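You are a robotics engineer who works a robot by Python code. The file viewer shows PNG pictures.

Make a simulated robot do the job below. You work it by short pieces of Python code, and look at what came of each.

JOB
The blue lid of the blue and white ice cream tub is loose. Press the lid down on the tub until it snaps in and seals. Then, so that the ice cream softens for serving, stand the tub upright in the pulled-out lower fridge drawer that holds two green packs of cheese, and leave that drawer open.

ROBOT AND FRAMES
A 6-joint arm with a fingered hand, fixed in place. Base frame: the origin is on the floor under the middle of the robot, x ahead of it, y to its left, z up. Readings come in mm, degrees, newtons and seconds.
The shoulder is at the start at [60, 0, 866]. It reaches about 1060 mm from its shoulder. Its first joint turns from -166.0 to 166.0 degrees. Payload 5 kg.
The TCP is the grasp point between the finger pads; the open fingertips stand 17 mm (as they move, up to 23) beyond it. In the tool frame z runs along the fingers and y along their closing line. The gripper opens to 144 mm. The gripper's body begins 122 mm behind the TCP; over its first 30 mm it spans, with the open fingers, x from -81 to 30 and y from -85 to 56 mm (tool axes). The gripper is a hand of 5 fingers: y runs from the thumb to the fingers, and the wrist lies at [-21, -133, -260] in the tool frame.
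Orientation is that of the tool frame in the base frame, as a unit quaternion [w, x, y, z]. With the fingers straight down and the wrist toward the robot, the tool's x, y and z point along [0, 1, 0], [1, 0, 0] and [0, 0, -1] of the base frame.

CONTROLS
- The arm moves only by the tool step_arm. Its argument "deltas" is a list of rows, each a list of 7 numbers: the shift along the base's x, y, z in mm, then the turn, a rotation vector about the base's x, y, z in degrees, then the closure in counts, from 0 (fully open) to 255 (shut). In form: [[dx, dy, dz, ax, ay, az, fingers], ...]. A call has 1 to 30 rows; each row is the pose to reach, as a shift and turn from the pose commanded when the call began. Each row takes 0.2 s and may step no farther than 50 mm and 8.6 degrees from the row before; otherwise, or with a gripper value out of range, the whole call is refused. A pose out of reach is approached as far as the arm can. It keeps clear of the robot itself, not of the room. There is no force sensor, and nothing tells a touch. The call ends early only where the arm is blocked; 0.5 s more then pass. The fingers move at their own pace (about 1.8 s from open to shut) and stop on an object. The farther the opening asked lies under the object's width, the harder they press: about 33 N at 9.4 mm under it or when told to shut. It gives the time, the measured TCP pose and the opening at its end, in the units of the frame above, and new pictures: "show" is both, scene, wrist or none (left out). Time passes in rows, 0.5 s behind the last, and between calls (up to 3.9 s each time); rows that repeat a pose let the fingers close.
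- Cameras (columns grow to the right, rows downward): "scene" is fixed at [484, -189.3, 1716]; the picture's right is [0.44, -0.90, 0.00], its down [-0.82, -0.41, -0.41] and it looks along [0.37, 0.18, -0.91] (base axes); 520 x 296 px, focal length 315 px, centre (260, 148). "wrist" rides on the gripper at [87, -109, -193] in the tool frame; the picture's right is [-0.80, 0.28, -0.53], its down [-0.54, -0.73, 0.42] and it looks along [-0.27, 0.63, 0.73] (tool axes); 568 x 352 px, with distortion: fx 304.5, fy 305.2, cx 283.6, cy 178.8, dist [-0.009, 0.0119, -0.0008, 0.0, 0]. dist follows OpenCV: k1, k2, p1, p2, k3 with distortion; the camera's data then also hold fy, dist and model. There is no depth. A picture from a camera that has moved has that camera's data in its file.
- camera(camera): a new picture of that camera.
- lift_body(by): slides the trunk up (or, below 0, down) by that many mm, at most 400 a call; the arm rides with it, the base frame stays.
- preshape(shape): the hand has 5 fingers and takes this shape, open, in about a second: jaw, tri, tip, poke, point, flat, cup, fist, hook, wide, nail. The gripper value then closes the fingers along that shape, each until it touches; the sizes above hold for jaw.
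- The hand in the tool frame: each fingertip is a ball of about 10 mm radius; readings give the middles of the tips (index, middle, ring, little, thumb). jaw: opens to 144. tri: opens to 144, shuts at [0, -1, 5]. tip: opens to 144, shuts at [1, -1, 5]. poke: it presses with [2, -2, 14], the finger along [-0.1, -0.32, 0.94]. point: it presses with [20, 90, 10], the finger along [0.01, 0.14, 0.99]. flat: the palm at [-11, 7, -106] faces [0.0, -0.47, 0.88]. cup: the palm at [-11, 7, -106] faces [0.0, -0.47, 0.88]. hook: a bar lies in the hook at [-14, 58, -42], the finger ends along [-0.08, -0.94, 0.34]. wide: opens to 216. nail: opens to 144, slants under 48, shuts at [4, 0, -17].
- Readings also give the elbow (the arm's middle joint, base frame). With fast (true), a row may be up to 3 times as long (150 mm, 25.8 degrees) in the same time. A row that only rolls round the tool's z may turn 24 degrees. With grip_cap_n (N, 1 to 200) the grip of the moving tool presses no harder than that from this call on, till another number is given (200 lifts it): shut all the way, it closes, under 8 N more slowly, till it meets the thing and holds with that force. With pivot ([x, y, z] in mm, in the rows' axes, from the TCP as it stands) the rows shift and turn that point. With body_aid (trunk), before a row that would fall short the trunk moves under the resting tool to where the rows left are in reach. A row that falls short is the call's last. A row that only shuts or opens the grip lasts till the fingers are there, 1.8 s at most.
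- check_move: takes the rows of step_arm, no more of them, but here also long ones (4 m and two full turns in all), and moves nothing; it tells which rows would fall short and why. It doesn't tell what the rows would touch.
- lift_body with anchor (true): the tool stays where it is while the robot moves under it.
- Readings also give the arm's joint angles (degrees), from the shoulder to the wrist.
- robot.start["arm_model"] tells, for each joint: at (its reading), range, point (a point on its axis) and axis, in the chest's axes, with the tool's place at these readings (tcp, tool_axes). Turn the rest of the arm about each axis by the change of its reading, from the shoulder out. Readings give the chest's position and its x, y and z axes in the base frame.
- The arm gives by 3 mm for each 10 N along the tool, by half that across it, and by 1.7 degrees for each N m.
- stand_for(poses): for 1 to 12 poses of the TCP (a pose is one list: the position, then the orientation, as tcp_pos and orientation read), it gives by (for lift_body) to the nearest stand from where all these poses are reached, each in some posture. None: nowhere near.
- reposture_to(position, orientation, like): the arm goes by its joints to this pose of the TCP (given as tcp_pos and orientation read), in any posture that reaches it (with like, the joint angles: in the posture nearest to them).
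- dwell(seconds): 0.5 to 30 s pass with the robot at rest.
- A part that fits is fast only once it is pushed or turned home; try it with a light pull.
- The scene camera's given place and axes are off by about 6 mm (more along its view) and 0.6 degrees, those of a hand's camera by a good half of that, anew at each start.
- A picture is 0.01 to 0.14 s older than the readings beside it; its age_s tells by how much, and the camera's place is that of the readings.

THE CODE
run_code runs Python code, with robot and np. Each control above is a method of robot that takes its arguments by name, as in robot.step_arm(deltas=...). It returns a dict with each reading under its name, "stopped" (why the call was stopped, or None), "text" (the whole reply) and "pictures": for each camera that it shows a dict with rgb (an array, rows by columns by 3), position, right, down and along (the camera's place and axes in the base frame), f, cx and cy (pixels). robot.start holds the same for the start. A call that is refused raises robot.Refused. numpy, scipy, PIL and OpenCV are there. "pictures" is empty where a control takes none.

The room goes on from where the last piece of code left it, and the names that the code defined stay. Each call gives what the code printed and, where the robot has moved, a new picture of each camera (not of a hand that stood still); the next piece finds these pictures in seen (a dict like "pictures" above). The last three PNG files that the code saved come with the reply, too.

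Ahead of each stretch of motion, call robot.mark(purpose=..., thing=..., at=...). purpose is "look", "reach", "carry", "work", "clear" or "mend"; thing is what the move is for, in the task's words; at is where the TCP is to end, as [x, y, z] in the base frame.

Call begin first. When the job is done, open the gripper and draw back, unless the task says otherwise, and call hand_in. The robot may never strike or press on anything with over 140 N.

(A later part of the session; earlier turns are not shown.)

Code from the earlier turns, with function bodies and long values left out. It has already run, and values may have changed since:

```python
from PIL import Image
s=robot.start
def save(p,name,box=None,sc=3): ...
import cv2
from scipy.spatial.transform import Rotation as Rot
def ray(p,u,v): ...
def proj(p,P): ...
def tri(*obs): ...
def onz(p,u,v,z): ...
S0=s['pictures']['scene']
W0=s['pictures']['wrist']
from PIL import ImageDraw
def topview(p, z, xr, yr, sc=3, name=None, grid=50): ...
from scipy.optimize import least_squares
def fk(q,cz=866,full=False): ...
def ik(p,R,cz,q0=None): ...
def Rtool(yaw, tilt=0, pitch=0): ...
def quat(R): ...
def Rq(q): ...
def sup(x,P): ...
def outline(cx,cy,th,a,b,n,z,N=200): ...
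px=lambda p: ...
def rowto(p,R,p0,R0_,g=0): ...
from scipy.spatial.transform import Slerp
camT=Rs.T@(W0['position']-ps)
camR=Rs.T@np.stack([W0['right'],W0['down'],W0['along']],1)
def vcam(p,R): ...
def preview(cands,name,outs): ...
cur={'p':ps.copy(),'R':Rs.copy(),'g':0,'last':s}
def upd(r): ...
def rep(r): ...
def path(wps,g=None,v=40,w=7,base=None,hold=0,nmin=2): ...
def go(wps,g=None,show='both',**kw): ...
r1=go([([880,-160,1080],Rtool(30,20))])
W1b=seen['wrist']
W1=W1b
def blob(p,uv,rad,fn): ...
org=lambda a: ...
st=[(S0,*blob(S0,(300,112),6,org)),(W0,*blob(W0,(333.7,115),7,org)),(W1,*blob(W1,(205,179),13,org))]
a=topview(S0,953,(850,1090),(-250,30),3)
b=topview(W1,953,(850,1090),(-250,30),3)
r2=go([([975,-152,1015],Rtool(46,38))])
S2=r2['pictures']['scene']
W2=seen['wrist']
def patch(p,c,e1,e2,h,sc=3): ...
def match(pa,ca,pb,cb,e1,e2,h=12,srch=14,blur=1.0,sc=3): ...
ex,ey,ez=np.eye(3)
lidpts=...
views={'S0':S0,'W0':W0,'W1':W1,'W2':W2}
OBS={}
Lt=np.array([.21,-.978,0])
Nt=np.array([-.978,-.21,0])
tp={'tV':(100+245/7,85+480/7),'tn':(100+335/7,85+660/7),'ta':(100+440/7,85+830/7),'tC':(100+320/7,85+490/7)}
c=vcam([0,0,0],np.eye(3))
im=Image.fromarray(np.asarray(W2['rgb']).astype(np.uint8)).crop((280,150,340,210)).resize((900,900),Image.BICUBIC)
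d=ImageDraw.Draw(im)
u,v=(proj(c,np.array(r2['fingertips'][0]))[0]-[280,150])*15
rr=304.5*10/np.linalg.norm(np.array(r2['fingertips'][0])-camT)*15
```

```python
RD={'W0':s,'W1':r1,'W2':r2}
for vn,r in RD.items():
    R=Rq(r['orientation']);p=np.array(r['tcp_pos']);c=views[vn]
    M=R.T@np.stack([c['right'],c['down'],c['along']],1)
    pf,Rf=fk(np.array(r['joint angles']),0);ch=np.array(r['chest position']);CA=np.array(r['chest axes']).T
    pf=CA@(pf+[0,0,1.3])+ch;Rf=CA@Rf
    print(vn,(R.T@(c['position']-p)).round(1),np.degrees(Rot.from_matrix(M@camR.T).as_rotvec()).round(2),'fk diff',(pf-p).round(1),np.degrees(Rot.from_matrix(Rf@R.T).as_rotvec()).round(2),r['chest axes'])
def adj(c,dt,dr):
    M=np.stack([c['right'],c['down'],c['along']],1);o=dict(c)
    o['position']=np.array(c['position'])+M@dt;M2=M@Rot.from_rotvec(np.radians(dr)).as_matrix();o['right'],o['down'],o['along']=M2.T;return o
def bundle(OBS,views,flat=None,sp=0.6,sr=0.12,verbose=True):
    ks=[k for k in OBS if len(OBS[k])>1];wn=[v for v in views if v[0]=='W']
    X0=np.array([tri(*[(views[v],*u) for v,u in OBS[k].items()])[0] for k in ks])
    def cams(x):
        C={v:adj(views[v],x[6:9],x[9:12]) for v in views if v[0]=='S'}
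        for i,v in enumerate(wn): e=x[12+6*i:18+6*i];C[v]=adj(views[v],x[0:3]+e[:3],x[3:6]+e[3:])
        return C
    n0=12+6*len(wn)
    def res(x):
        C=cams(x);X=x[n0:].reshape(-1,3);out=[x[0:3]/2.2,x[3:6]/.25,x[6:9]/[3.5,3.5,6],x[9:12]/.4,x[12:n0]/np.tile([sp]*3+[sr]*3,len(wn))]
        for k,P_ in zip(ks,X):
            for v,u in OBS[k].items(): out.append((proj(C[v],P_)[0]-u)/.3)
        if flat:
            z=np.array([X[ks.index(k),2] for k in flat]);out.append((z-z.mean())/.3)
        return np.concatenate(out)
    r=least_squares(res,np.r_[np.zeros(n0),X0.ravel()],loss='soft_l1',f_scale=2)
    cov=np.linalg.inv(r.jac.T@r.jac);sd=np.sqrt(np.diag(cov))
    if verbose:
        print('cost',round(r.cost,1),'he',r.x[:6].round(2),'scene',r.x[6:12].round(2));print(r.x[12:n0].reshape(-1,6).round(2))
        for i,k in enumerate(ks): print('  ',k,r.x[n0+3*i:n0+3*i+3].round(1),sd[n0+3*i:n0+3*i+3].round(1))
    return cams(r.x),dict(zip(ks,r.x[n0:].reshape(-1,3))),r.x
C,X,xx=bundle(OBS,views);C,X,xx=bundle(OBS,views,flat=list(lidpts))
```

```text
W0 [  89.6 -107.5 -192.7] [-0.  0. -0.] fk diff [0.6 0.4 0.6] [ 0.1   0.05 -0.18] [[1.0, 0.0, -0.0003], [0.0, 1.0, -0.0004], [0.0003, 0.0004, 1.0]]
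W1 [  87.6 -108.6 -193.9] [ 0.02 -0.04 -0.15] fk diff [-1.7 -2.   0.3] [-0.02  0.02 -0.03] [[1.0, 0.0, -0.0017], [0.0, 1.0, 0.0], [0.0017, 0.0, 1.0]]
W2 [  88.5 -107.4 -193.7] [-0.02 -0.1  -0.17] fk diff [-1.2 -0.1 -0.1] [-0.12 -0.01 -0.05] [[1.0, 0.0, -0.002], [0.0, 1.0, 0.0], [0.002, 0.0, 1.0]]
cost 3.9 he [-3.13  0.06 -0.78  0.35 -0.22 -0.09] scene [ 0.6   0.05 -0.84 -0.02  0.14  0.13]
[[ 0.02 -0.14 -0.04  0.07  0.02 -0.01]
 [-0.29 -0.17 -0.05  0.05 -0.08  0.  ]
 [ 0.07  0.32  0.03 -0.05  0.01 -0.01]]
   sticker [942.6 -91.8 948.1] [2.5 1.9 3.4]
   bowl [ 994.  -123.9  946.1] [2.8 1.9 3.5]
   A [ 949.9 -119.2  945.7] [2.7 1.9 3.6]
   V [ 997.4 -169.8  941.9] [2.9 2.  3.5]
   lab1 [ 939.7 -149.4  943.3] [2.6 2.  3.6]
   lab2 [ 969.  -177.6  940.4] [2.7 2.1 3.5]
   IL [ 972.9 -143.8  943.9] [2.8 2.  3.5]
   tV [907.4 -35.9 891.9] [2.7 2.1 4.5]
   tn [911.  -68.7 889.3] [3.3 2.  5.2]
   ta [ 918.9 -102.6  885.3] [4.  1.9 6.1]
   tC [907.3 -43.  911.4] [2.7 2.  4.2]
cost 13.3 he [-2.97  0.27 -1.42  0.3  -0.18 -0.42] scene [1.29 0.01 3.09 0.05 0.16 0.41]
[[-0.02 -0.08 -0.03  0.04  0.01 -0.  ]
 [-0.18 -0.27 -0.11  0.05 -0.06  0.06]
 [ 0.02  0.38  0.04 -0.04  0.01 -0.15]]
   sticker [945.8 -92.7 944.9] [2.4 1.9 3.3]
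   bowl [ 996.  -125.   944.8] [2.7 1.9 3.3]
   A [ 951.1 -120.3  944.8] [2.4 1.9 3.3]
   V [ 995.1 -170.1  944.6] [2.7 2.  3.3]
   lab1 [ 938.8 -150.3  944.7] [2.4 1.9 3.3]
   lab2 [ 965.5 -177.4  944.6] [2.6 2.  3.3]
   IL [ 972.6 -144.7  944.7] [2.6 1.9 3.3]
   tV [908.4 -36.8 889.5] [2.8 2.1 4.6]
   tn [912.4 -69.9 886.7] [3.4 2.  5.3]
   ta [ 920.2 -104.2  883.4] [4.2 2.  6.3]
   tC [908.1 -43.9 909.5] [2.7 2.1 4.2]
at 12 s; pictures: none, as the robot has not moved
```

```python
from scipy.ndimage import map_coordinates
from scipy.spatial import ConvexHull
C,X,xx=bundle(OBS,views,verbose=False)
LP=np.array([X[k] for k in lidpts]);cen=LP.mean(0);nrm=np.linalg.svd(LP-cen)[2][2];nrm*=np.sign(nrm[2]);print('normal',nrm,np.degrees(np.arccos(nrm[2])))
def frame(n,th):
    e1=np.array([np.cos(th),np.sin(th),0]);e1-=n*(e1@n);e1/=np.linalg.norm(e1);return np.stack([e1,np.cross(n,e1),n],1)
def ring(a,b,n,z,N=240):
    t=np.linspace(0,2*np.pi,N,endpoint=False);r=(abs(np.cos(t)/a)**n+abs(np.sin(t)/b)**n)**(-1/n)
    return np.stack([r*np.cos(t),r*np.sin(t),np.full(N,z)],1)
def hull(uv):
    return uv[ConvexHull(uv).vertices]
def sdist(H,Q):
    e=np.roll(H,-1,0)-H;nn=np.stack([e[:,1],-e[:,0]],1);nn/=np.linalg.norm(nn,axis=1)[:,None]
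    return (Q@nn.T-(H*nn).sum(1)).max(1)
def edges(p,H,chan,rad=4,N=90,thr=6):
    Hc=np.vstack([H,H[:1]]);sl=np.r_[0,np.cumsum(np.linalg.norm(np.diff(Hc,axis=0),axis=1))];t=np.linspace(0,sl[-1],N,endpoint=False)
    f=lambda t:np.stack([np.interp(t%sl[-1],sl,Hc[:,0]),np.interp(t%sl[-1],sl,Hc[:,1])],1)
    Q=f(t);T=f(t+1)-f(t-1);Nn=np.stack([T[:,1],-T[:,0]],1);Nn/=np.linalg.norm(Nn,axis=1)[:,None]
    ds=np.arange(-rad,rad+.01,.1);out=[]
    for q,n in zip(Q,Nn):
        pts=q+ds[:,None]*n-.5
        pr=map_coordinates(chan,[pts[:,1],pts[:,0]],order=3,prefilter=False,mode='nearest');g=-np.gradient(pr)/.1;i=g.argmax()
        if g[i]>thr and 2<i<len(ds)-3: out.append(q+ds[i]*n)
    return np.array(out)
def blue(p): a=np.asarray(p['rgb']).astype(float);return a[...,2]-a[...,0]
def lidrings(x):
    cx,cy,th,a,b,n,h1,h2=x;F=frame(nrm,th);c=np.array([cx,cy,cen[2]-((cx-cen[0])*nrm[0]+(cy-cen[1])*nrm[1])/nrm[2]])
    return np.vstack([ring(a-1,b-1,n,h1),ring(a,b,n,h1-1),ring(a,b,n,-h2)])@F.T+c,c,F
xl=np.array([975,-140,-.772,84,61,3.8,2,7.])
for rad in(6,4,2.5):
    E={v:edges(C[v],hull(proj(C[v],lidrings(xl)[0])),blue(C[v]),rad=rad*(.5 if v=='S0' else 1),thr=9) for v in('S0','W1','W2')}
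    rr=least_squares(lambda x:np.concatenate([sdist(hull(proj(C[v],lidrings(x)[0])),E[v]) for v in E]),xl,loss='cauchy',f_scale=.4);xl=rr.x
    print(xl.round(2),np.degrees(xl[2]),np.median(abs(rr.fun)),[len(e) for e in E.values()])
print(lidrings(xl)[1])
def overlay(p,curves,box,sc,name=None,pts=None):
    im=Image.fromarray(np.asarray(p['rgb']).astype(np.uint8)).crop(box);im=im.resize((int(im.width*sc),int(im.height*sc)),Image.BICUBIC);d=ImageDraw.Draw(im)
    for o,col in zip(curves,('red','yellow','lime','magenta','cyan','white')*3):
        uv=(proj(p,o)-box[:2])*sc;d.line([tuple(a) for a in uv]+[tuple(uv[0])],fill=col)
    if pts is not None:
        for a,b in (pts-box[:2])*sc:d.ellipse([a-2,b-2,a+2,b+2],fill='white')
    if name: im.save(name)
    return im
Lr=lidrings(xl)[0]
overlay(C['W2'],[Lr[:240],Lr[480:]],(100,100,280,325),6,'p.png',E['W2']);overlay(C['W1'],[Lr[:240],Lr[480:]],(155,130,295,275),8,'p2.png',E['W1']);
```

```text
normal [-0.01370187 -0.09190165  0.99567381] 5.331468971316045
[ 9.7812e+02 -1.4034e+02 -7.8000e-01  8.5450e+01  5.8190e+01  4.0200e+00
  1.8100e+00  8.0700e+00] -44.81684552587707 0.13102561001289814 [90, 79, 69]
[ 9.7804e+02 -1.4039e+02 -7.8000e-01  8.5510e+01  5.8410e+01  3.9700e+00
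  1.7500e+00  7.9400e+00] -44.660962487513004 0.13865707985193865 [90, 88, 78]
[ 9.7800e+02 -1.4038e+02 -7.8000e-01  8.5480e+01  5.8400e+01  3.9900e+00
  1.7700e+00  7.9300e+00] -44.62142107690167 0.12073136315169108 [90, 80, 78]
[ 978.00119605 -140.38274646  944.23900374]
at 12 s; pictures: p.png, p2.png
```

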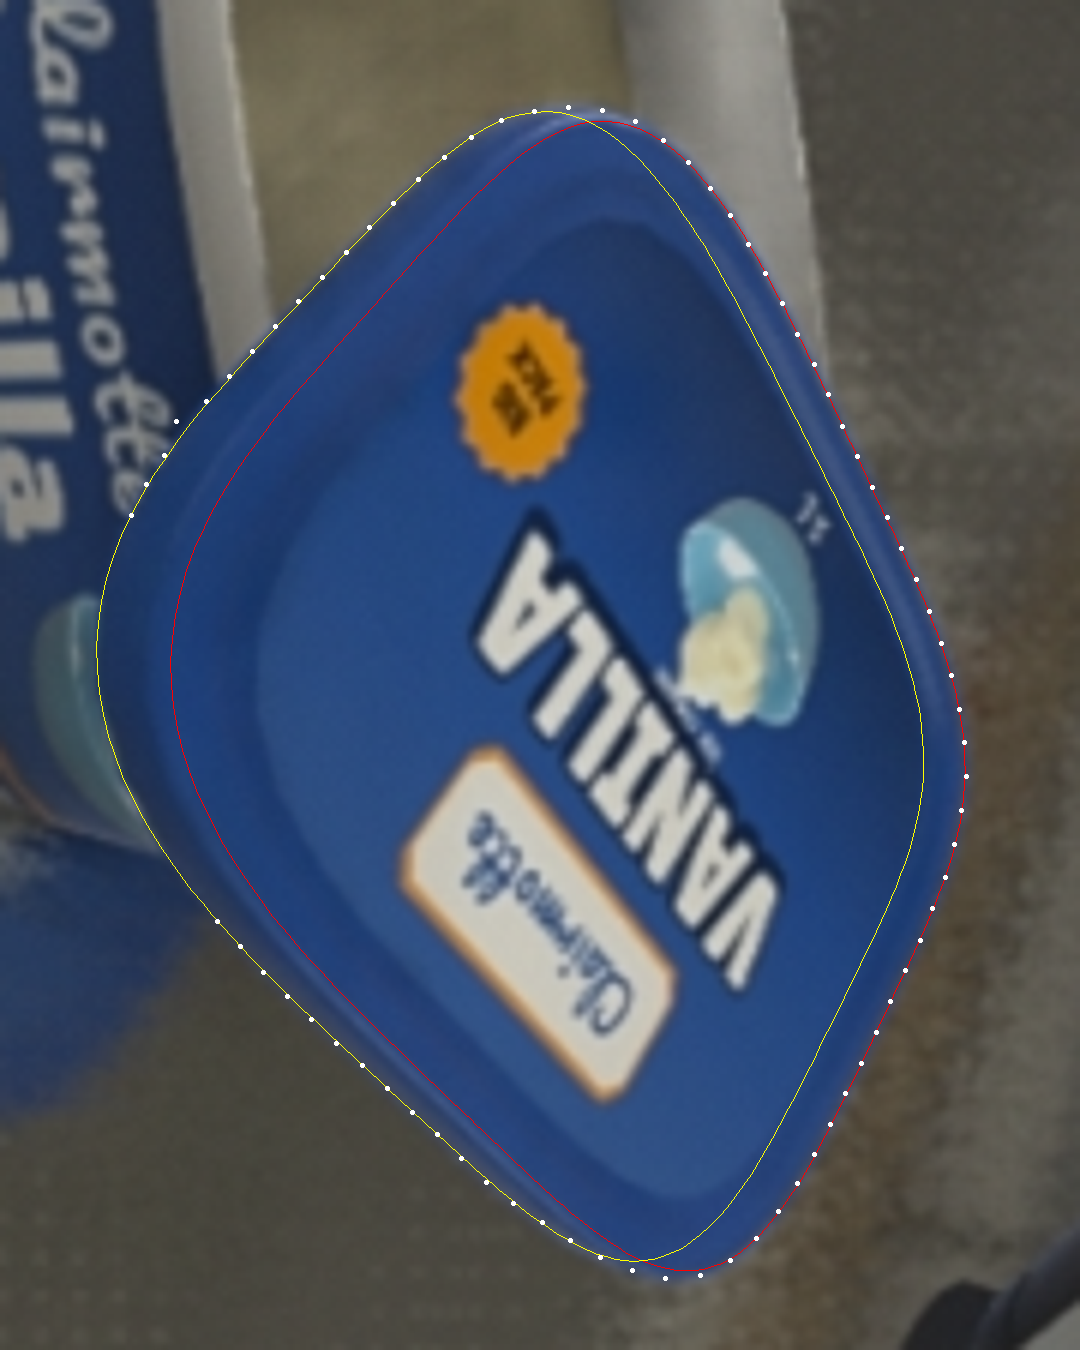

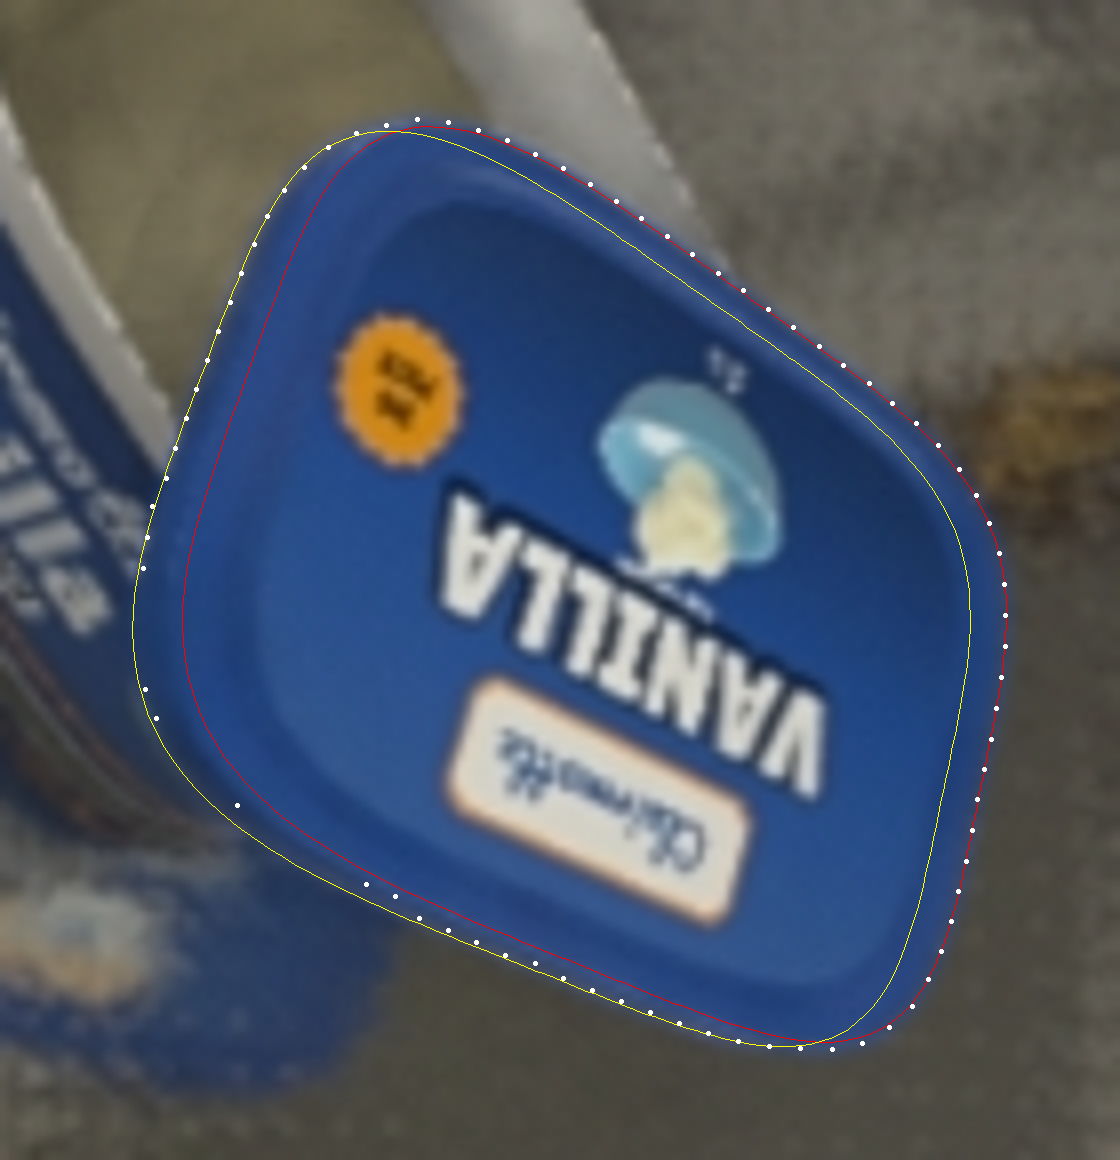

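```python
def white(p): a=np.asarray(p['rgb']).astype(float);return a.min(2)
def tubrings(x):
    cx,cy,th,a,b,zt,h=x;F=frame(ez,th)
    return np.vstack([ring(a,b,4,0),ring(a,b,4,-h)])@F.T+[cx,cy,zt]
xt=np.array([966,-80,-1.36,83,56,940,7.])
def notlid(v,Q,m=2.5): return Q[sdist(hull(proj(C[v],Lr)),Q)>m]
for rad in(7,4,2.5):
    ET={v:notlid(v,edges(C[v],hull(proj(C[v],tubrings(xt))),white(C[v]),rad=rad*(.5 if v=='S0' else 1),thr=12,N=160)) for v in('S0','W1','W2')}
    rr=least_squares(lambda x:np.r_[np.concatenate([sdist(hull(proj(C[v],tubrings(x))),ET[v]) for v in ET]),(x[3]-x[4]-27.1)*2],xt,loss='cauchy',f_scale=.4);xt=rr.x
    print(xt.round(2),np.degrees(xt[2]),np.median(abs(rr.fun)),[len(e) for e in ET.values()])
Tr=tubrings(xt)
overlay(C['W2'],[Tr[:240],Tr[240:]],(20,30,270,270),5,'p.png',ET['W2']);overlay(C['W1'],[Tr[:240],Tr[240:]],(110,90,270,250),7,'p2.png',ET['W1']);
```

```text
[968.91 -86.54  -1.36  87.28  55.84 940.26  10.67] -77.63593840039343 0.1165292719337998 [82, 88, 88]
[968.79 -86.05  -1.36  86.76  55.82 940.23  10.69] -77.72956620279018 0.10706576188158223 [77, 83, 83]
[968.84 -86.03  -1.36  86.76  55.83 940.19  10.72] -77.72750041998235 0.10515687600894807 [77, 84, 84]
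at 12 s; pictures: p.png, p2.png
```

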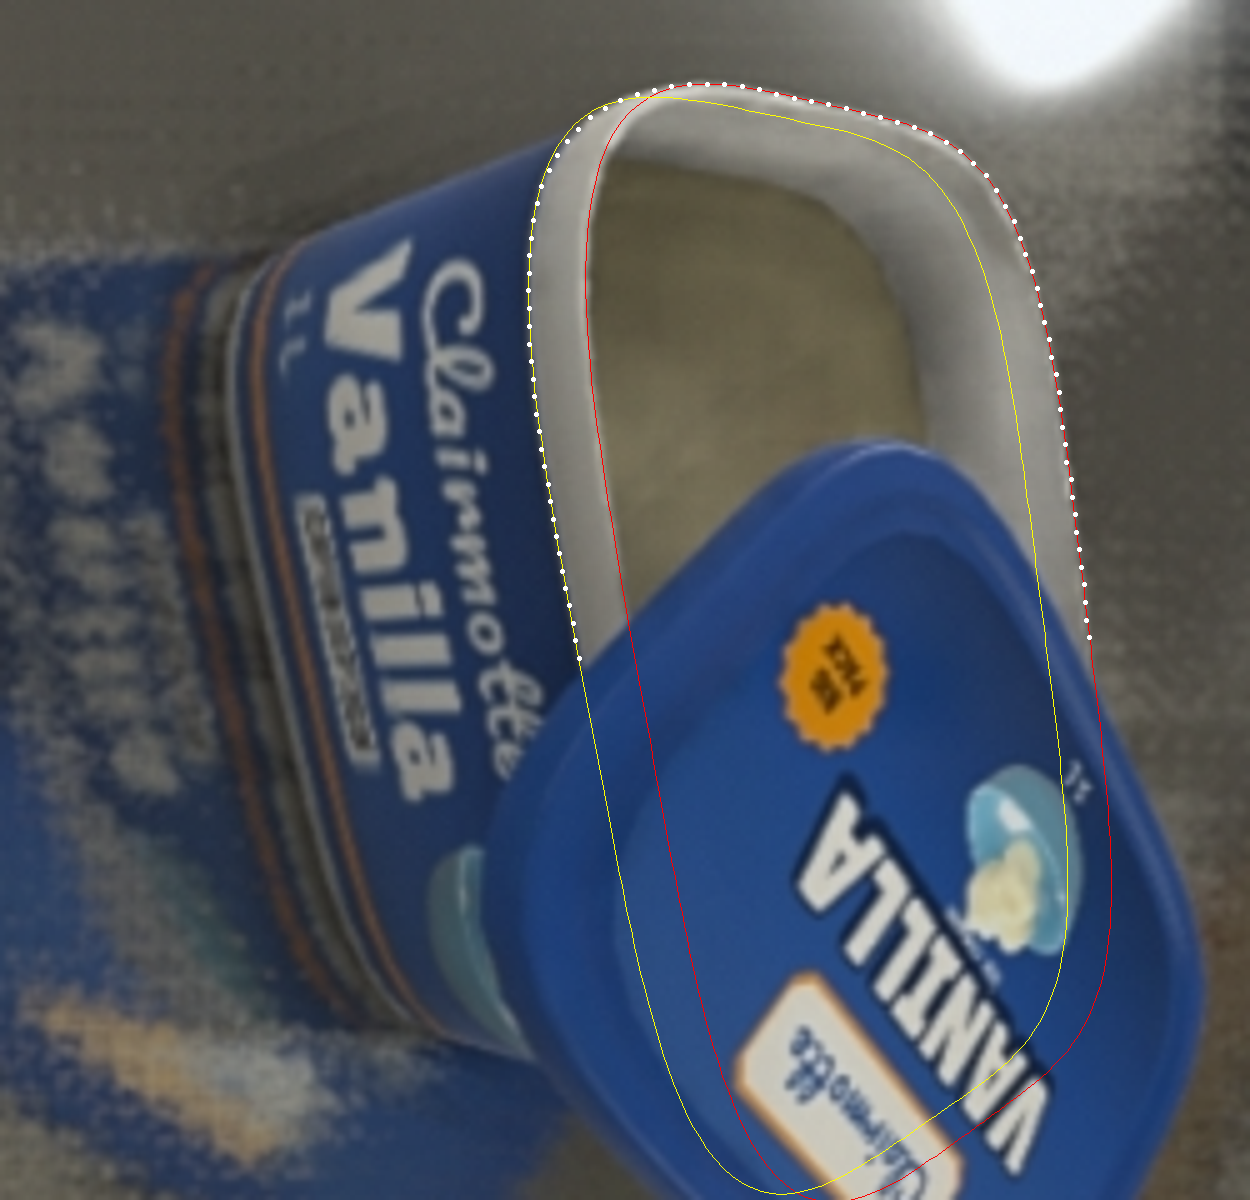

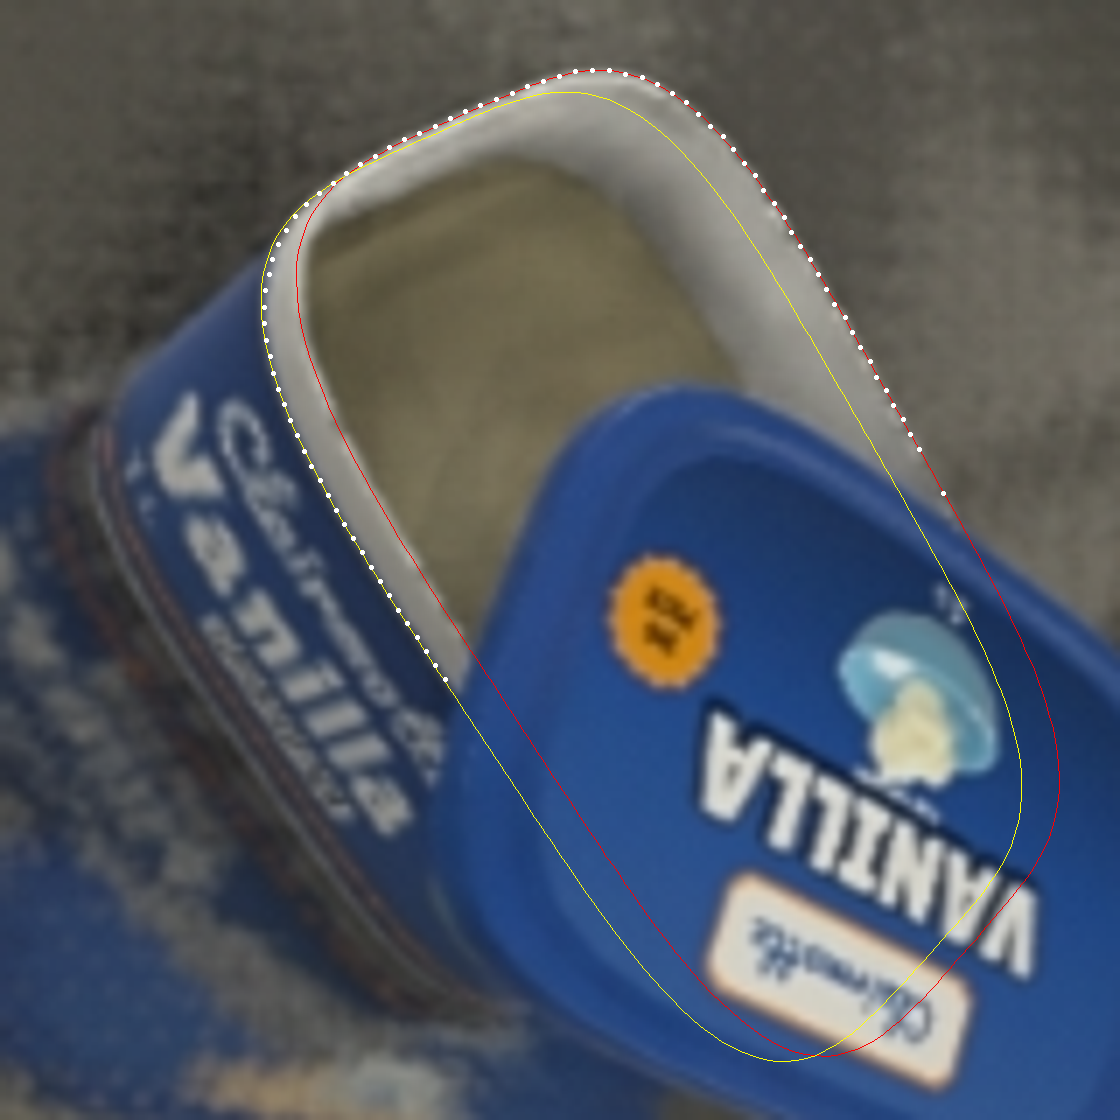

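```python
_,lc,LF=lidrings(xl)
def hand_for(c,F,sft,tipmid,tipdir,tilt=38,dz=-3.1):
    # hand pose whose fingertip line lies across the lid at sft along it, at dz from the label plane
    Rrel=Rtool(90,tilt)
    y=np.array(tipdir,float);y/=np.linalg.norm(y)
    fix=Rot.align_vectors([[0,1,0]],[y])[0].as_matrix()
    R=F@Rrel@fix
    return c+F@[sft,0,dz]-R@np.array(tipmid),R
pg,Rg=hand_for(lc,LF,28,[1,-2.5,7.0],[1.9,140,2.4])
print(pg,quat(Rg),np.linalg.norm(pg+Rg@[-21,-133,-260]-[61,0,1164]),ik(pg,Rg,1164,r2['joint angles']))
wps=[(pg+[-1,0,30],Rg),(pg,Rg)]
print(robot.check_move(deltas=path(wps,g=10,v=18))['text'])
r3=go(wps,g=10,v=18)
W3=r3['pictures']['wrist'];save(W3,'w.png',box=(110,0,400,352),sc=4)
```

```text
[ 997.08374472 -156.08381615  946.1507108 ] [0.29424807520051594, 0.3758058898120502, 0.8758740101615702, -0.07094167848912554] 754.4582533961901 (array([  13.3,   73. ,    0. ,   32.4,   32. ,   34.8, -105.6]), 0.0)
every row is in reach
fingertips at the last pose, as now bent (base frame): [[1052.0, -102.0, 948.0], [969.0, -143.0, 1008.0], [973.0, -156.0, 1029.0], [976.0, -164.0, 1045.0], [940.0, -214.0, 936.0]]
6 rows
  stopped None
  clock 13.2
  tcp_pos [994.4, -153.7, 947.7]
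  orientation [0.294, 0.375, 0.876, -0.073]
  gripper_width 132.3
  fingertips [[1.1, 72.4, 5.6], [-12.3, -6.2, -67.3], [-35.5, -9.9, -78.1], [-50.3, -12.7, -86.8], [0.0, -79.9, 3.0]]
  joint angles [13.1, 70.9, 0.0, 35.8, 33.5, 33.3, -106.6]
  chest position [1.4, -1.4, 1164.0]
at 14 s; pictures: scene, wrist, w.png
```

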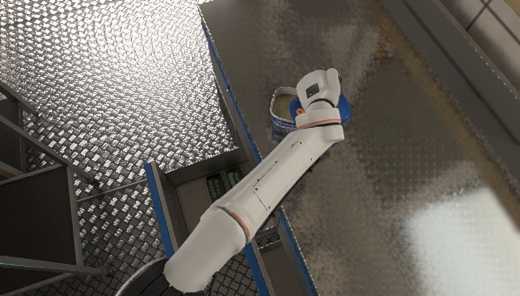

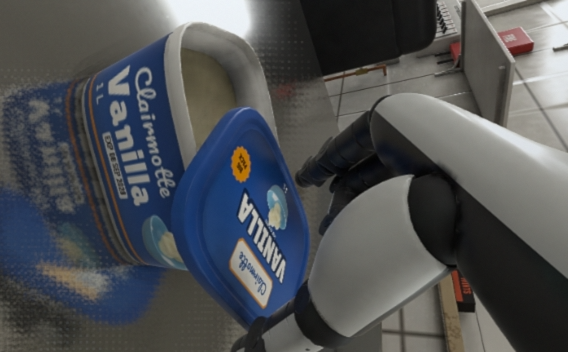

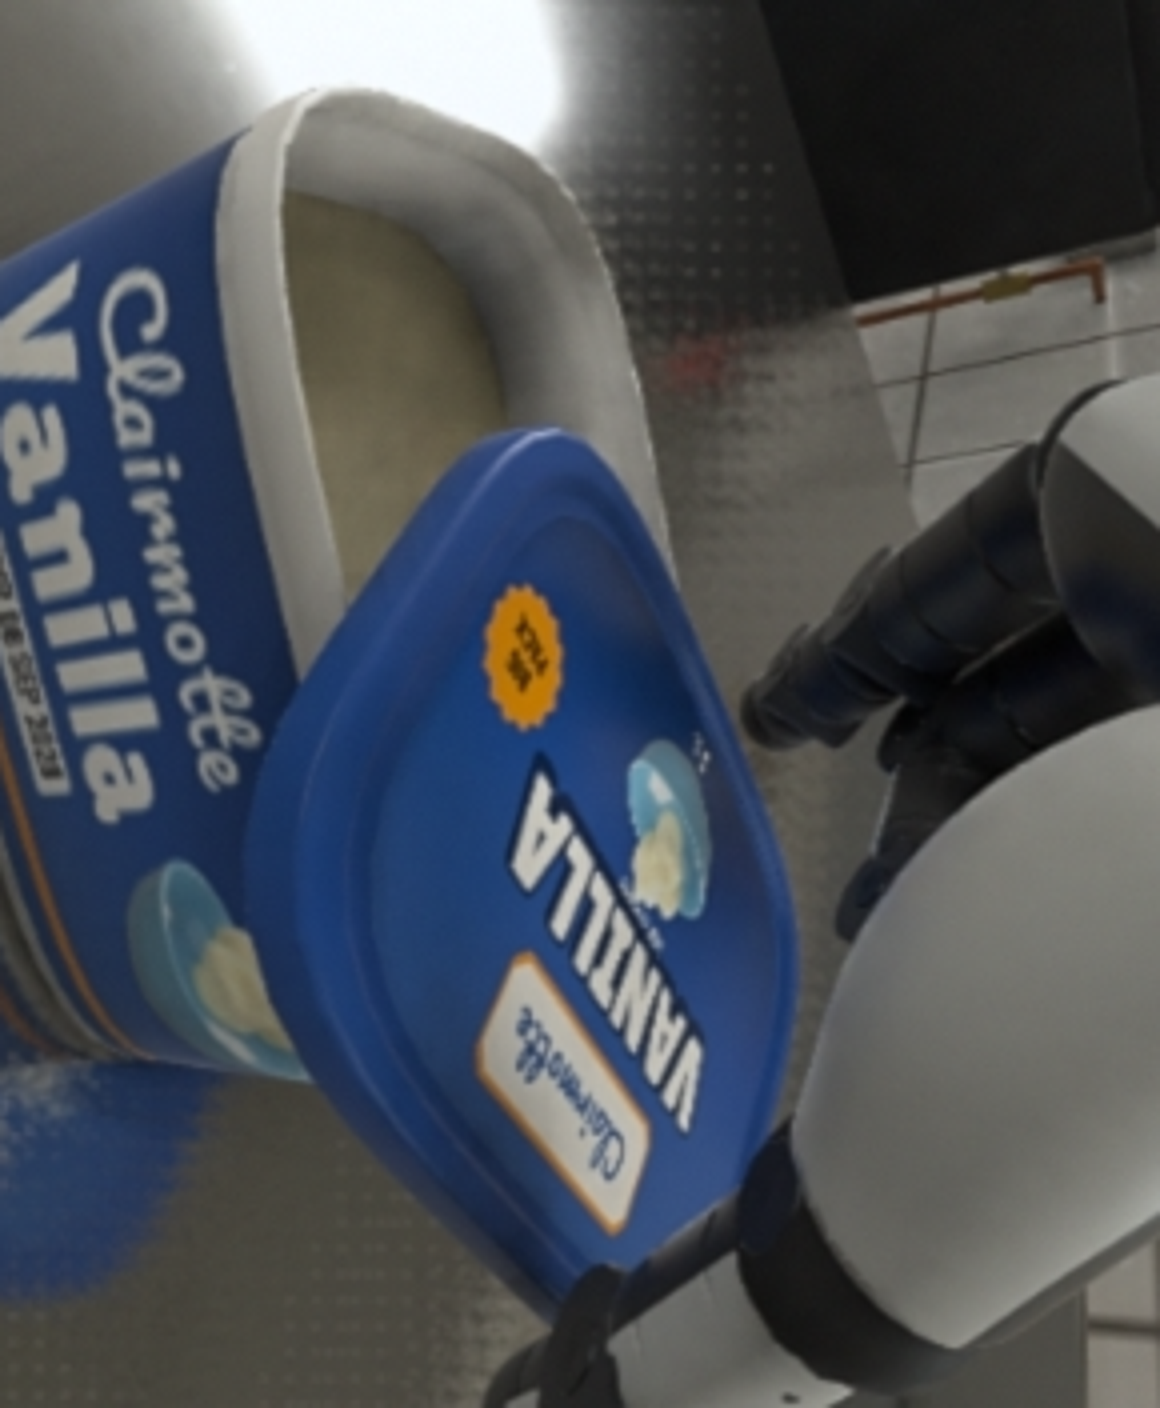

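```python
W3=seen['wrist'];views['W3']=W3;RD['W3']=r3
def addview(vn,ref='W2',keys=None,srch=8):
    c0=adj(views[vn],xx[0:3],xx[3:6])
    for k in keys or list(X):
        e1,e2=(LF[:,0],LF[:,1]) if k in lidpts else (Lt,ez)
        uv,mx=match(C[ref],X[k],c0,X[k],e1,e2,h=11,blur=.5,srch=srch)
        print(k,(uv-proj(c0,X[k])[0]).round(1),round(mx,2),end='; ')
        if mx>.8: OBS[k][vn]=uv
    print()
addview('W3')
C,X,xx=bundle(OBS,views,sp=.9)
def refit_lid(vs):
    global cen,nrm,xl,Lr,lc,LF
    LP=np.array([X[k] for k in lidpts]);cen=LP.mean(0);nrm=np.linalg.svd(LP-cen)[2][2];nrm*=np.sign(nrm[2])
    for rad in(5,2.5):
        E={v:edges(C[v],hull(proj(C[v],lidrings(xl)[0])),blue(C[v]),rad=rad*(.5 if v=='S0' else 1),thr=9) for v in vs}
        rr=least_squares(lambda x:np.concatenate([sdist(hull(proj(C[v],lidrings(x)[0])),E[v]) for v in E]),xl,loss='cauchy',f_scale=.3);xl=rr.x
    Lr,lc,LF=lidrings(xl);print('lid',xl.round(2),np.degrees(xl[2]).round(1),lc.round(1),nrm.round(3),np.median(abs(rr.fun)))
refit_lid(('S0','W1','W2','W3'))
# tool pose implied by the adjusted camera
def toolpose(vn):
    e=xx[12+6*[v for v in views if v[0]=='W'].index(vn):][:6];c=adj(views[vn],e[:3],e[3:])
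    R=np.stack([c['right'],c['down'],c['along']],1)@camR_.T
    return c['position']-R@camT_,R
Ms=[];Ts=[]
for vn,r in RD.items():
    R=Rq(r['orientation']);c=views[vn];Ms.append(R.T@np.stack([c['right'],c['down'],c['along']],1));Ts.append(R.T@(c['position']-np.array(r['tcp_pos'])))
print(np.round(Ts,1));camT_=np.mean(Ts,0);camR_=Rot.from_matrix(Ms).mean().as_matrix()
p,R=toolpose('W3');print(p,r3['tcp_pos'])
for t in (r3['fingertips'][0],r3['fingertips'][4]): print('tip in lid frame',(LF.T@(p+R@t-lc)).round(1),(LF.T@(cur['p']+cur['R']@t-lc)).round(1))
overlay(C['W3'],[Lr[:240],Lr[480:]],(150,90,340,352),5,'p.png');
```

```text
sticker [-0.8  0.1] 0.99; bowl [-0.8  0. ] 0.99; A [-0.7  0.1] 1.0; V [-0.6  0.2] 0.99; lab1 [-0.9  0.1] 0.96; lab2 [-0.5  0.2] 0.99; IL [-0.7  0.2] 0.99; tV [-0.9 -0.2] 0.98; tn [-1.2  0.1] 0.99; ta [-0.9  0.2] 0.99; tC [-0.8 -0.5] 0.96; 
cost 4.0 he [-2.7  -0.06 -0.73  0.33 -0.23 -0.1 ] scene [ 0.64  0.04 -0.73 -0.02  0.14  0.15]
[[ 0.03 -0.31 -0.07  0.07  0.01 -0.01]
 [-0.58 -0.25 -0.12  0.04 -0.07 -0.01]
 [-0.04  0.48 -0.08 -0.04 -0.01 -0.01]
 [ 0.18  0.07  0.16 -0.    0.02  0.  ]]
   sticker [942.6 -91.9 948.2] [2.2 1.9 2.9]
   bowl [ 994.1 -124.   946.1] [2.5 1.9 2.9]
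   A [ 949.8 -119.3  945.9] [2.3 1.9 2.9]
   V [ 997.3 -169.9  942. ] [2.6 2.  3. ]
   lab1 [ 939.8 -149.5  943.3] [2.3 1.9 2.9]
   lab2 [ 968.7 -177.6  940.8] [2.4 2.  3. ]
   IL [ 972.9 -143.9  944. ] [2.4 1.9 2.9]
   tV [907.1 -36.1 892.5] [2.2 2.  3.3]
   tn [911.3 -68.8 889. ] [2.3 2.  3.4]
   ta [ 918.8 -102.8  885.7] [2.5 1.9 3.5]
   tC [906.6 -43.4 912.5] [2.1 2.  3.1]
lid [ 9.7811e+02 -1.4049e+02 -7.8000e-01  8.5610e+01  5.8620e+01  3.9400e+00
  1.5500e+00  7.7800e+00] -44.6 [ 978.1 -140.5  944.4] [-0.012 -0.089  0.996] 0.1264328864616573
[[  89.6 -107.5 -192.7]
 [  87.6 -108.6 -193.9]
 [  88.5 -107.4 -193.7]
 [  86.8 -107.8 -193.2]]
[ 995.39035865 -154.23831001  948.11857989] [994.4, -153.7, 947.7]
tip in lid frame [24.2 75.1  1.1] [23.2 74.8  0.7]
tip in lid frame [ 23.7 -77.2   0.7] [ 22.5 -77.6   0.2]
at 14 s; pictures: p.png
```

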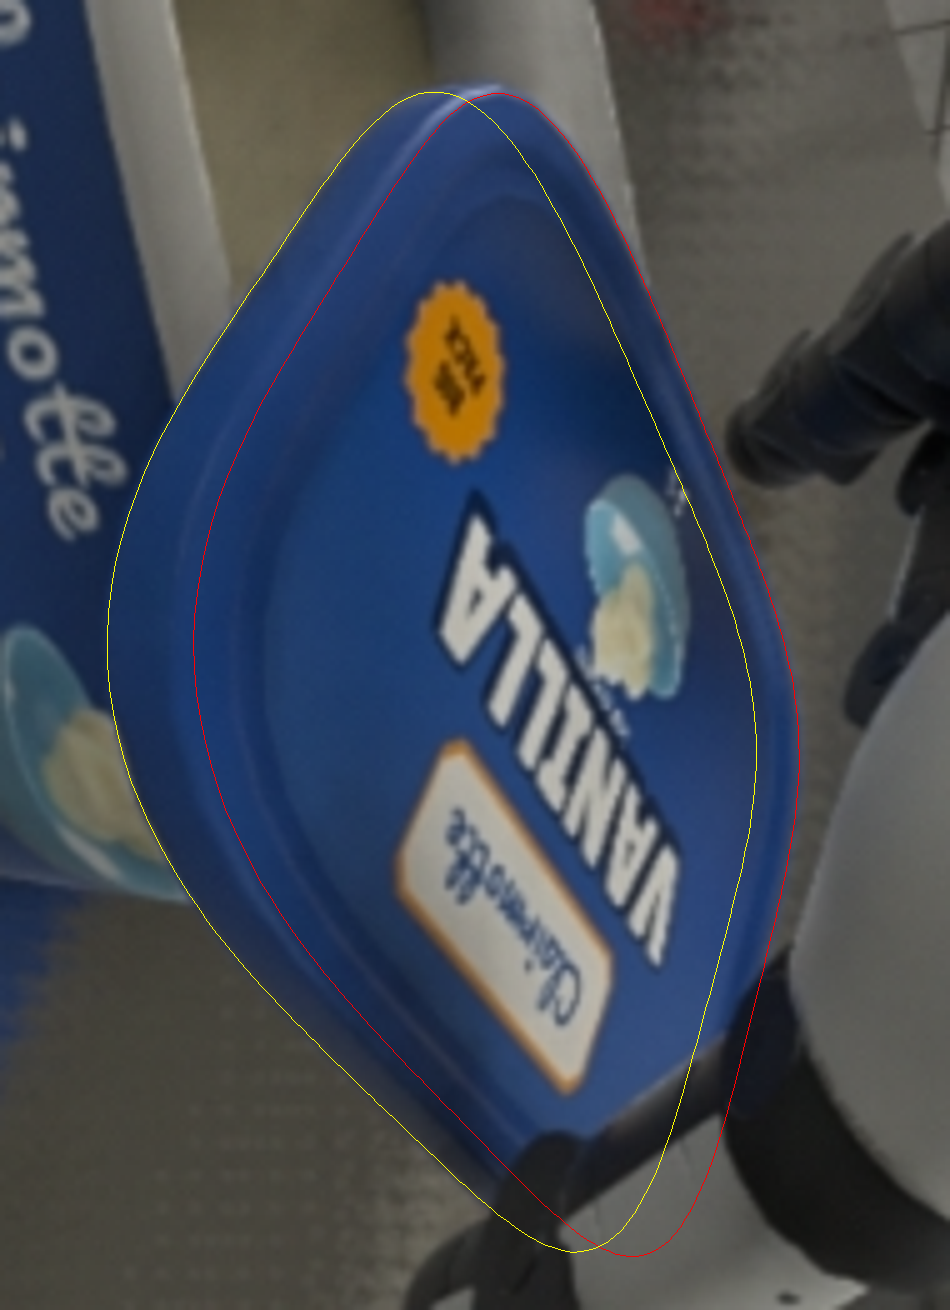

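```python
dlt=LF@np.array([4,1.0,-5.5])
rows=[[*map(float,dlt*.6),0,0,0,10],[*map(float,dlt),0,0,0,10],[*map(float,dlt),0,0,0,10],[*map(float,dlt),0,0,0,70]]
r4=upd(robot.step_arm(deltas=rows,grip_cap_n=10,show='both'));cur['g']=70;rep(r4)
W4=r4['pictures']['wrist'];save(W4,'w.png',box=(110,0,400,352),sc=4)
```

```text
stopped None
  clock 17.8
  tcp_pos [1000.3, -155.2, 940.5]
  orientation [0.294, 0.375, 0.876, -0.073]
  gripper_width 122.7
  fingertips [[0.5, 67.7, 6.8], [-13.4, -6.1, -74.4], [-34.8, -9.4, -84.9], [-50.9, -10.5, -92.9], [0.6, -66.9, 5.1]]
  joint angles [13.2, 74.0, 0.0, 31.2, 31.3, 34.8, -105.0]
  chest position [1.5, -1.4, 1164.0]
at 18 s; pictures: scene, wrist, w.png
```

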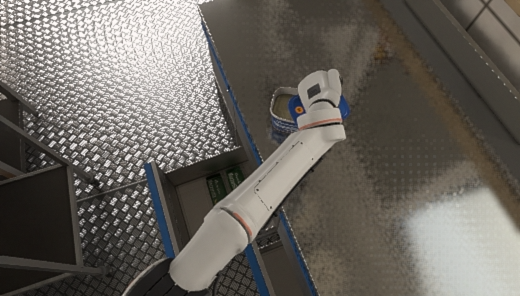

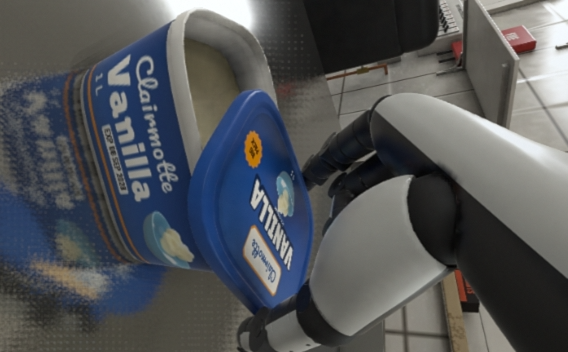

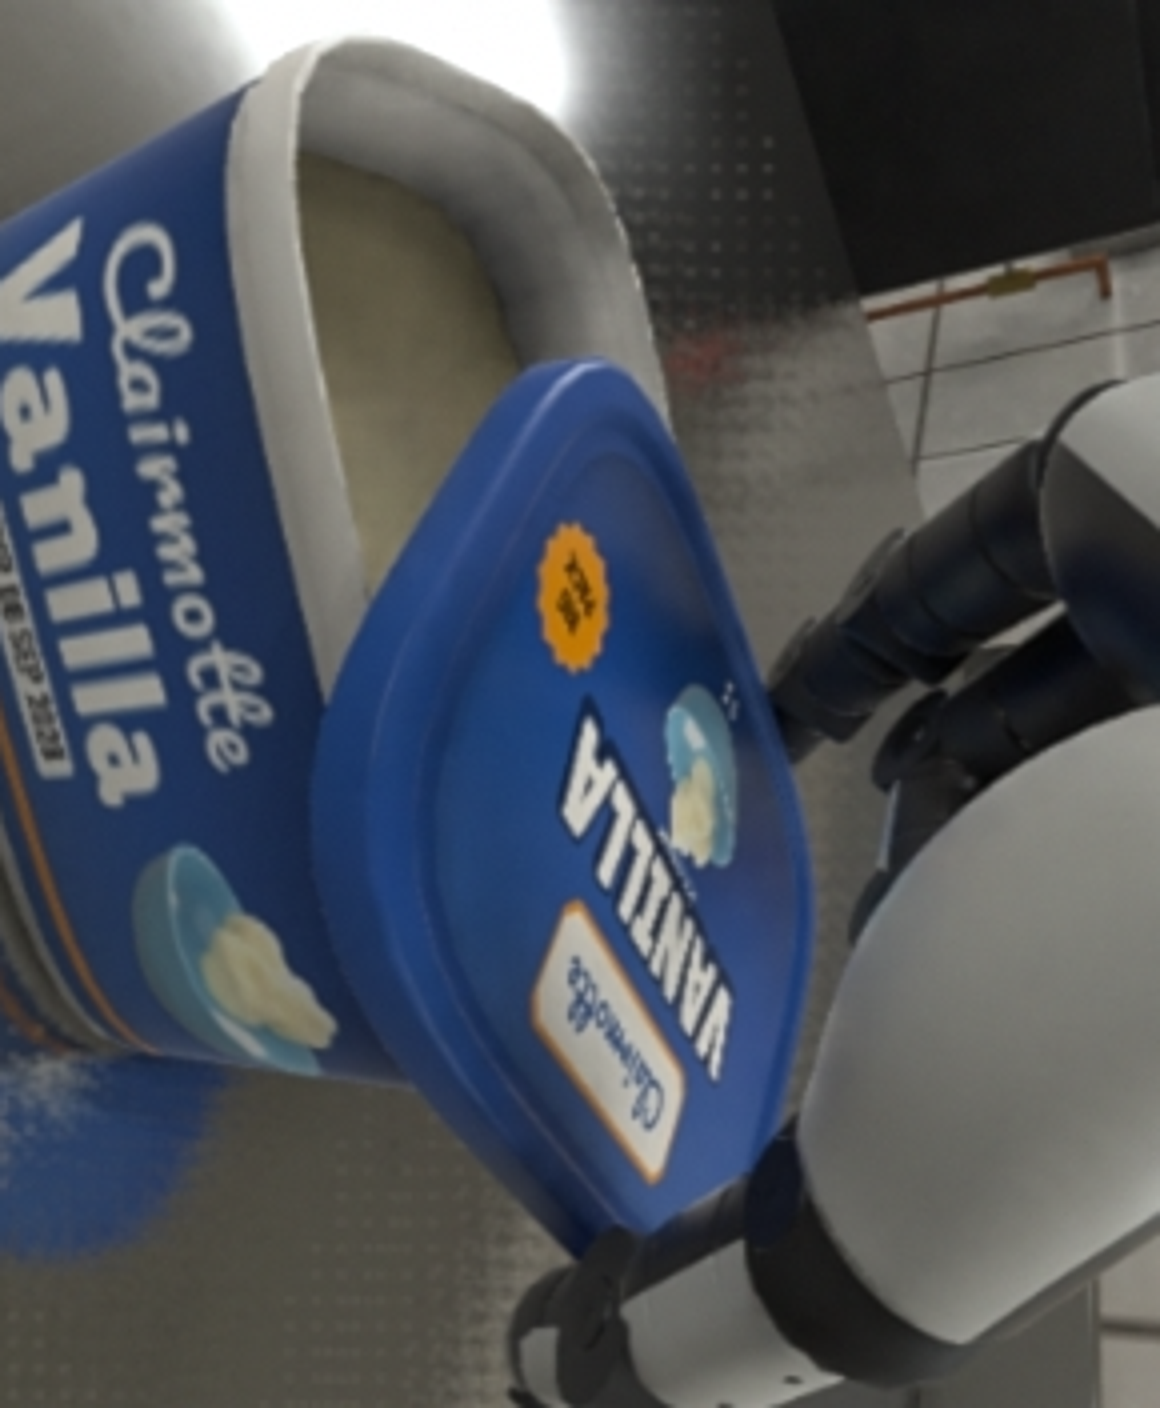

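```python
LM={k:LF.T@(X[k]-lc) for k in lidpts}; LRm=(Lr-lc)@LF; lc0,LF0=lc.copy(),LF.copy()
def cam(p): return adj(p,xx[0:3],xx[3:6])
def track_lid(c,pc,F,ref='W3',srch=10,use=None,verbose=True):
    pc=np.array(pc,float)
    for it in range(4):
        ob=[]
        for k,m in LM.items():
            if use and k not in use: continue
            A=cv2.GaussianBlur(patch(C[ref],X[k],LF0[:,0],LF0[:,1],11),(0,0),1.5);cb=pc+F@m;sr=srch if it==0 else 5
            B=cv2.GaussianBlur(patch(c,cb,F[:,0],F[:,1],11+sr),(0,0),1.5)
            mm=cv2.matchTemplate(B,A,cv2.TM_CCOEFF_NORMED);_,mx,_,(i,j)=cv2.minMaxLoc(mm)
            if mx>.75: ob.append((m,proj(c,cb+(i/3-sr)*F[:,0]+(j/3-sr)*F[:,1])[0]))
        Ee=edges(c,hull(proj(c,LRm@F.T+pc)),blue(c),rad=[8,5,3,2.5][it],thr=8,N=120) if it>0 else None
        def res(x):
            F2=Rot.from_rotvec(np.radians(x[3:])).as_matrix()@F;o=[(proj(c,pc+x[:3]+F2@m)[0]-u) for m,u in ob]
            if Ee is not None:o.append(sdist(hull(proj(c,LRm@F2.T+pc+x[:3])),Ee))
            return np.concatenate(o+[x*.01])
        rr=least_squares(res,np.zeros(6),loss='cauchy',f_scale=[2,1,.5,.4][it]);pc=pc+rr.x[:3];F=Rot.from_rotvec(np.radians(rr.x[3:])).as_matrix()@F
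    if verbose: print('lid',pc.round(1),'heading',np.degrees(np.arctan2(F[1,0],F[0,0])).round(2),'slope e1,e2',np.degrees(np.arcsin(F[2,:2])).round(2),len(ob),len(Ee),np.median(abs(rr.fun)).round(2))
    return pc,F
W4=seen['wrist'];c4=cam(W4)
l4,F4=track_lid(c4,lc+[3,3,2],LF,srch=18)
o=LRm@F4.T+l4;overlay(c4,[o[:240],o[480:],Tr[:240]],(110,0,400,352),4,'p.png')
for t in (r4['fingertips'][0],r4['fingertips'][4]): print('tip in lid frame',(F4.T@(cur['p']+cur['R']@t-l4)).round(1))
```

```text
lid [ 982.9 -133.8  946.4] heading -42.03 slope e1,e2 [-5.25  3.59] 7 82 0.09
tip in lid frame [34.2 63.2 -6.3]
tip in lid frame [ 28.  -71.2  -9.6]
at 18 s; pictures: p.png
```

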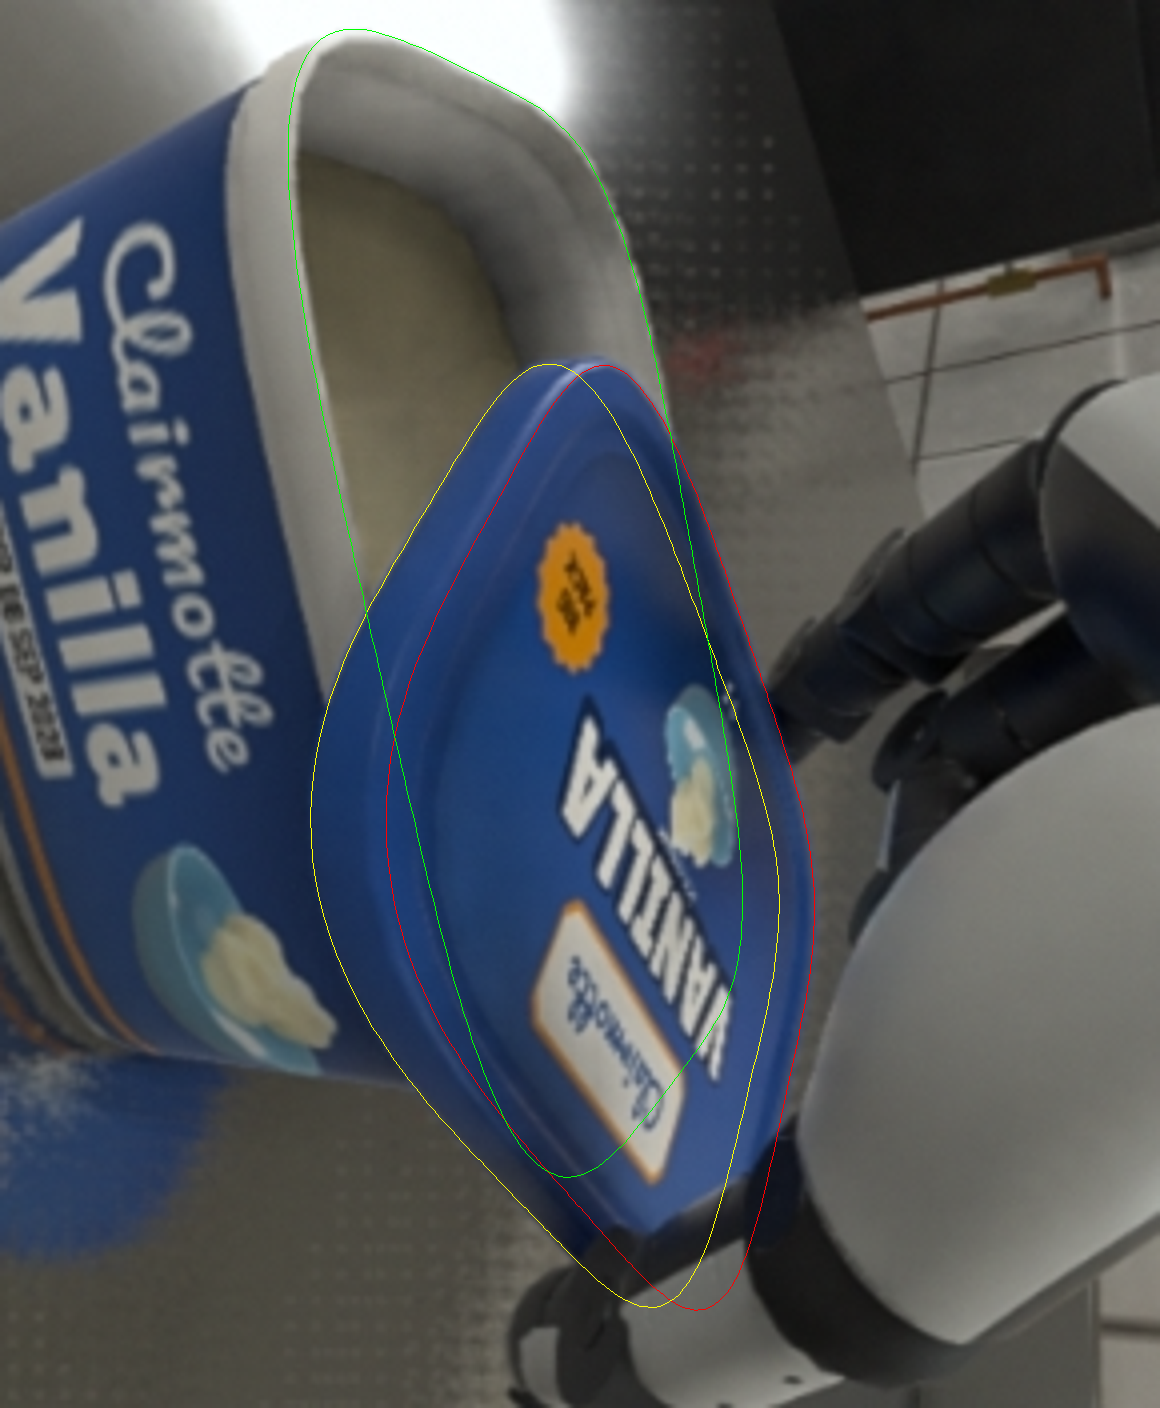

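```python
def rel(p,R,l,F): return R.T@(l-p),R.T@F
def hand_to(lt,Ft,lrel,Frel): R=Ft@Frel.T;return lt-R@lrel,R
lrel,Frel=rel(cur['p'],cur['R'],l4,F4)
tubc=np.array([968.0,-82.3,940.2]);tubth=np.radians(-77.7)
ph,Rh=hand_to(tubc+[0,0,26],frame(ez,tubth),lrel,Frel)
sl=Slerp([0,1],Rot.from_matrix([cur['R'],Rh]))
wps=[(cur['p']+[-1,0,20],cur['R']),((cur['p']+ph)/2*[1,1,0]+[0,0,ph[2]+4],sl(.5).as_matrix()),(ph,Rh)]
rows=path(wps,v=12,w=4.5)
print(ph,quat(Rh),len(rows),robot.check_move(deltas=rows)['text'])
q=np.array(r4['joint angles'])
for rw in rows:
    q,e=ik(cur['p']+rw[:3],Rot.from_rotvec(np.radians(rw[3:6])).as_matrix()@cur['R'],1164,q);print(np.round(rw[:3]),q,e)
```

```text
[ 969.57570375 -110.27853937  963.12961063] [0.2744709915748121, 0.6067630129198303, 0.7161236541401422, -0.20897663246726703] 13 every row is in reach
fingertips at the last pose, as now bent (base frame): [[1038.0, -103.0, 960.0], [955.0, -74.0, 1027.0], [952.0, -85.0, 1050.0], [952.0, -92.0, 1067.0], [905.0, -126.0, 957.0]]
[-0.  0.  3.] [  13.1   74.7    0.    29.5   29.9   35.7 -103.9] 0.0
[-0.  0. 11.] [  13.1   74.     0.    29.7   29.2   36.2 -103.4] 0.0
[-1.  0. 20.] [  13.1   73.     0.    30.3   28.7   36.5 -103.1] 0.0
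[-3.  2. 22.] [ 11.8  70.2   0.   35.1  25.6  31.1 -95.8] 0.0
[-6.  7. 25.] [ 10.2  67.6   0.   39.6  19.2  25.8 -84.8] 0.0
[-10.  14.  26.] [  8.4  65.6   0.   43.    7.9  21.8 -69.5] 0.0
[-14.  20.  27.] [  6.6  64.5   0.   45.2  -8.   20.  -50.4] 0.0
[-17.  26.  27.] [  4.9  64.2   0.   45.8 -25.   20.9 -31.8] 0.0
[-21.  31.  26.] [  3.2  64.4   0.   45.5 -39.   23.9 -17.1] 0.0
[-25.  36.  25.] [  1.5  65.2   0.   44.3 -49.2  28.4  -7.2] 0.0
[-28.  41.  24.] [  0.   66.5   0.   42.3 -55.8  33.3  -1.4] 0.0
[-30.  44.  23.] [ -0.9  67.6   0.   40.6 -58.9  36.7   1. ] 0.0
[-31.  45.  23.] [ -1.2  68.    0.   39.9 -59.8  37.9   1.6] 0.0
at 18 s; pictures: scene, wrist
```

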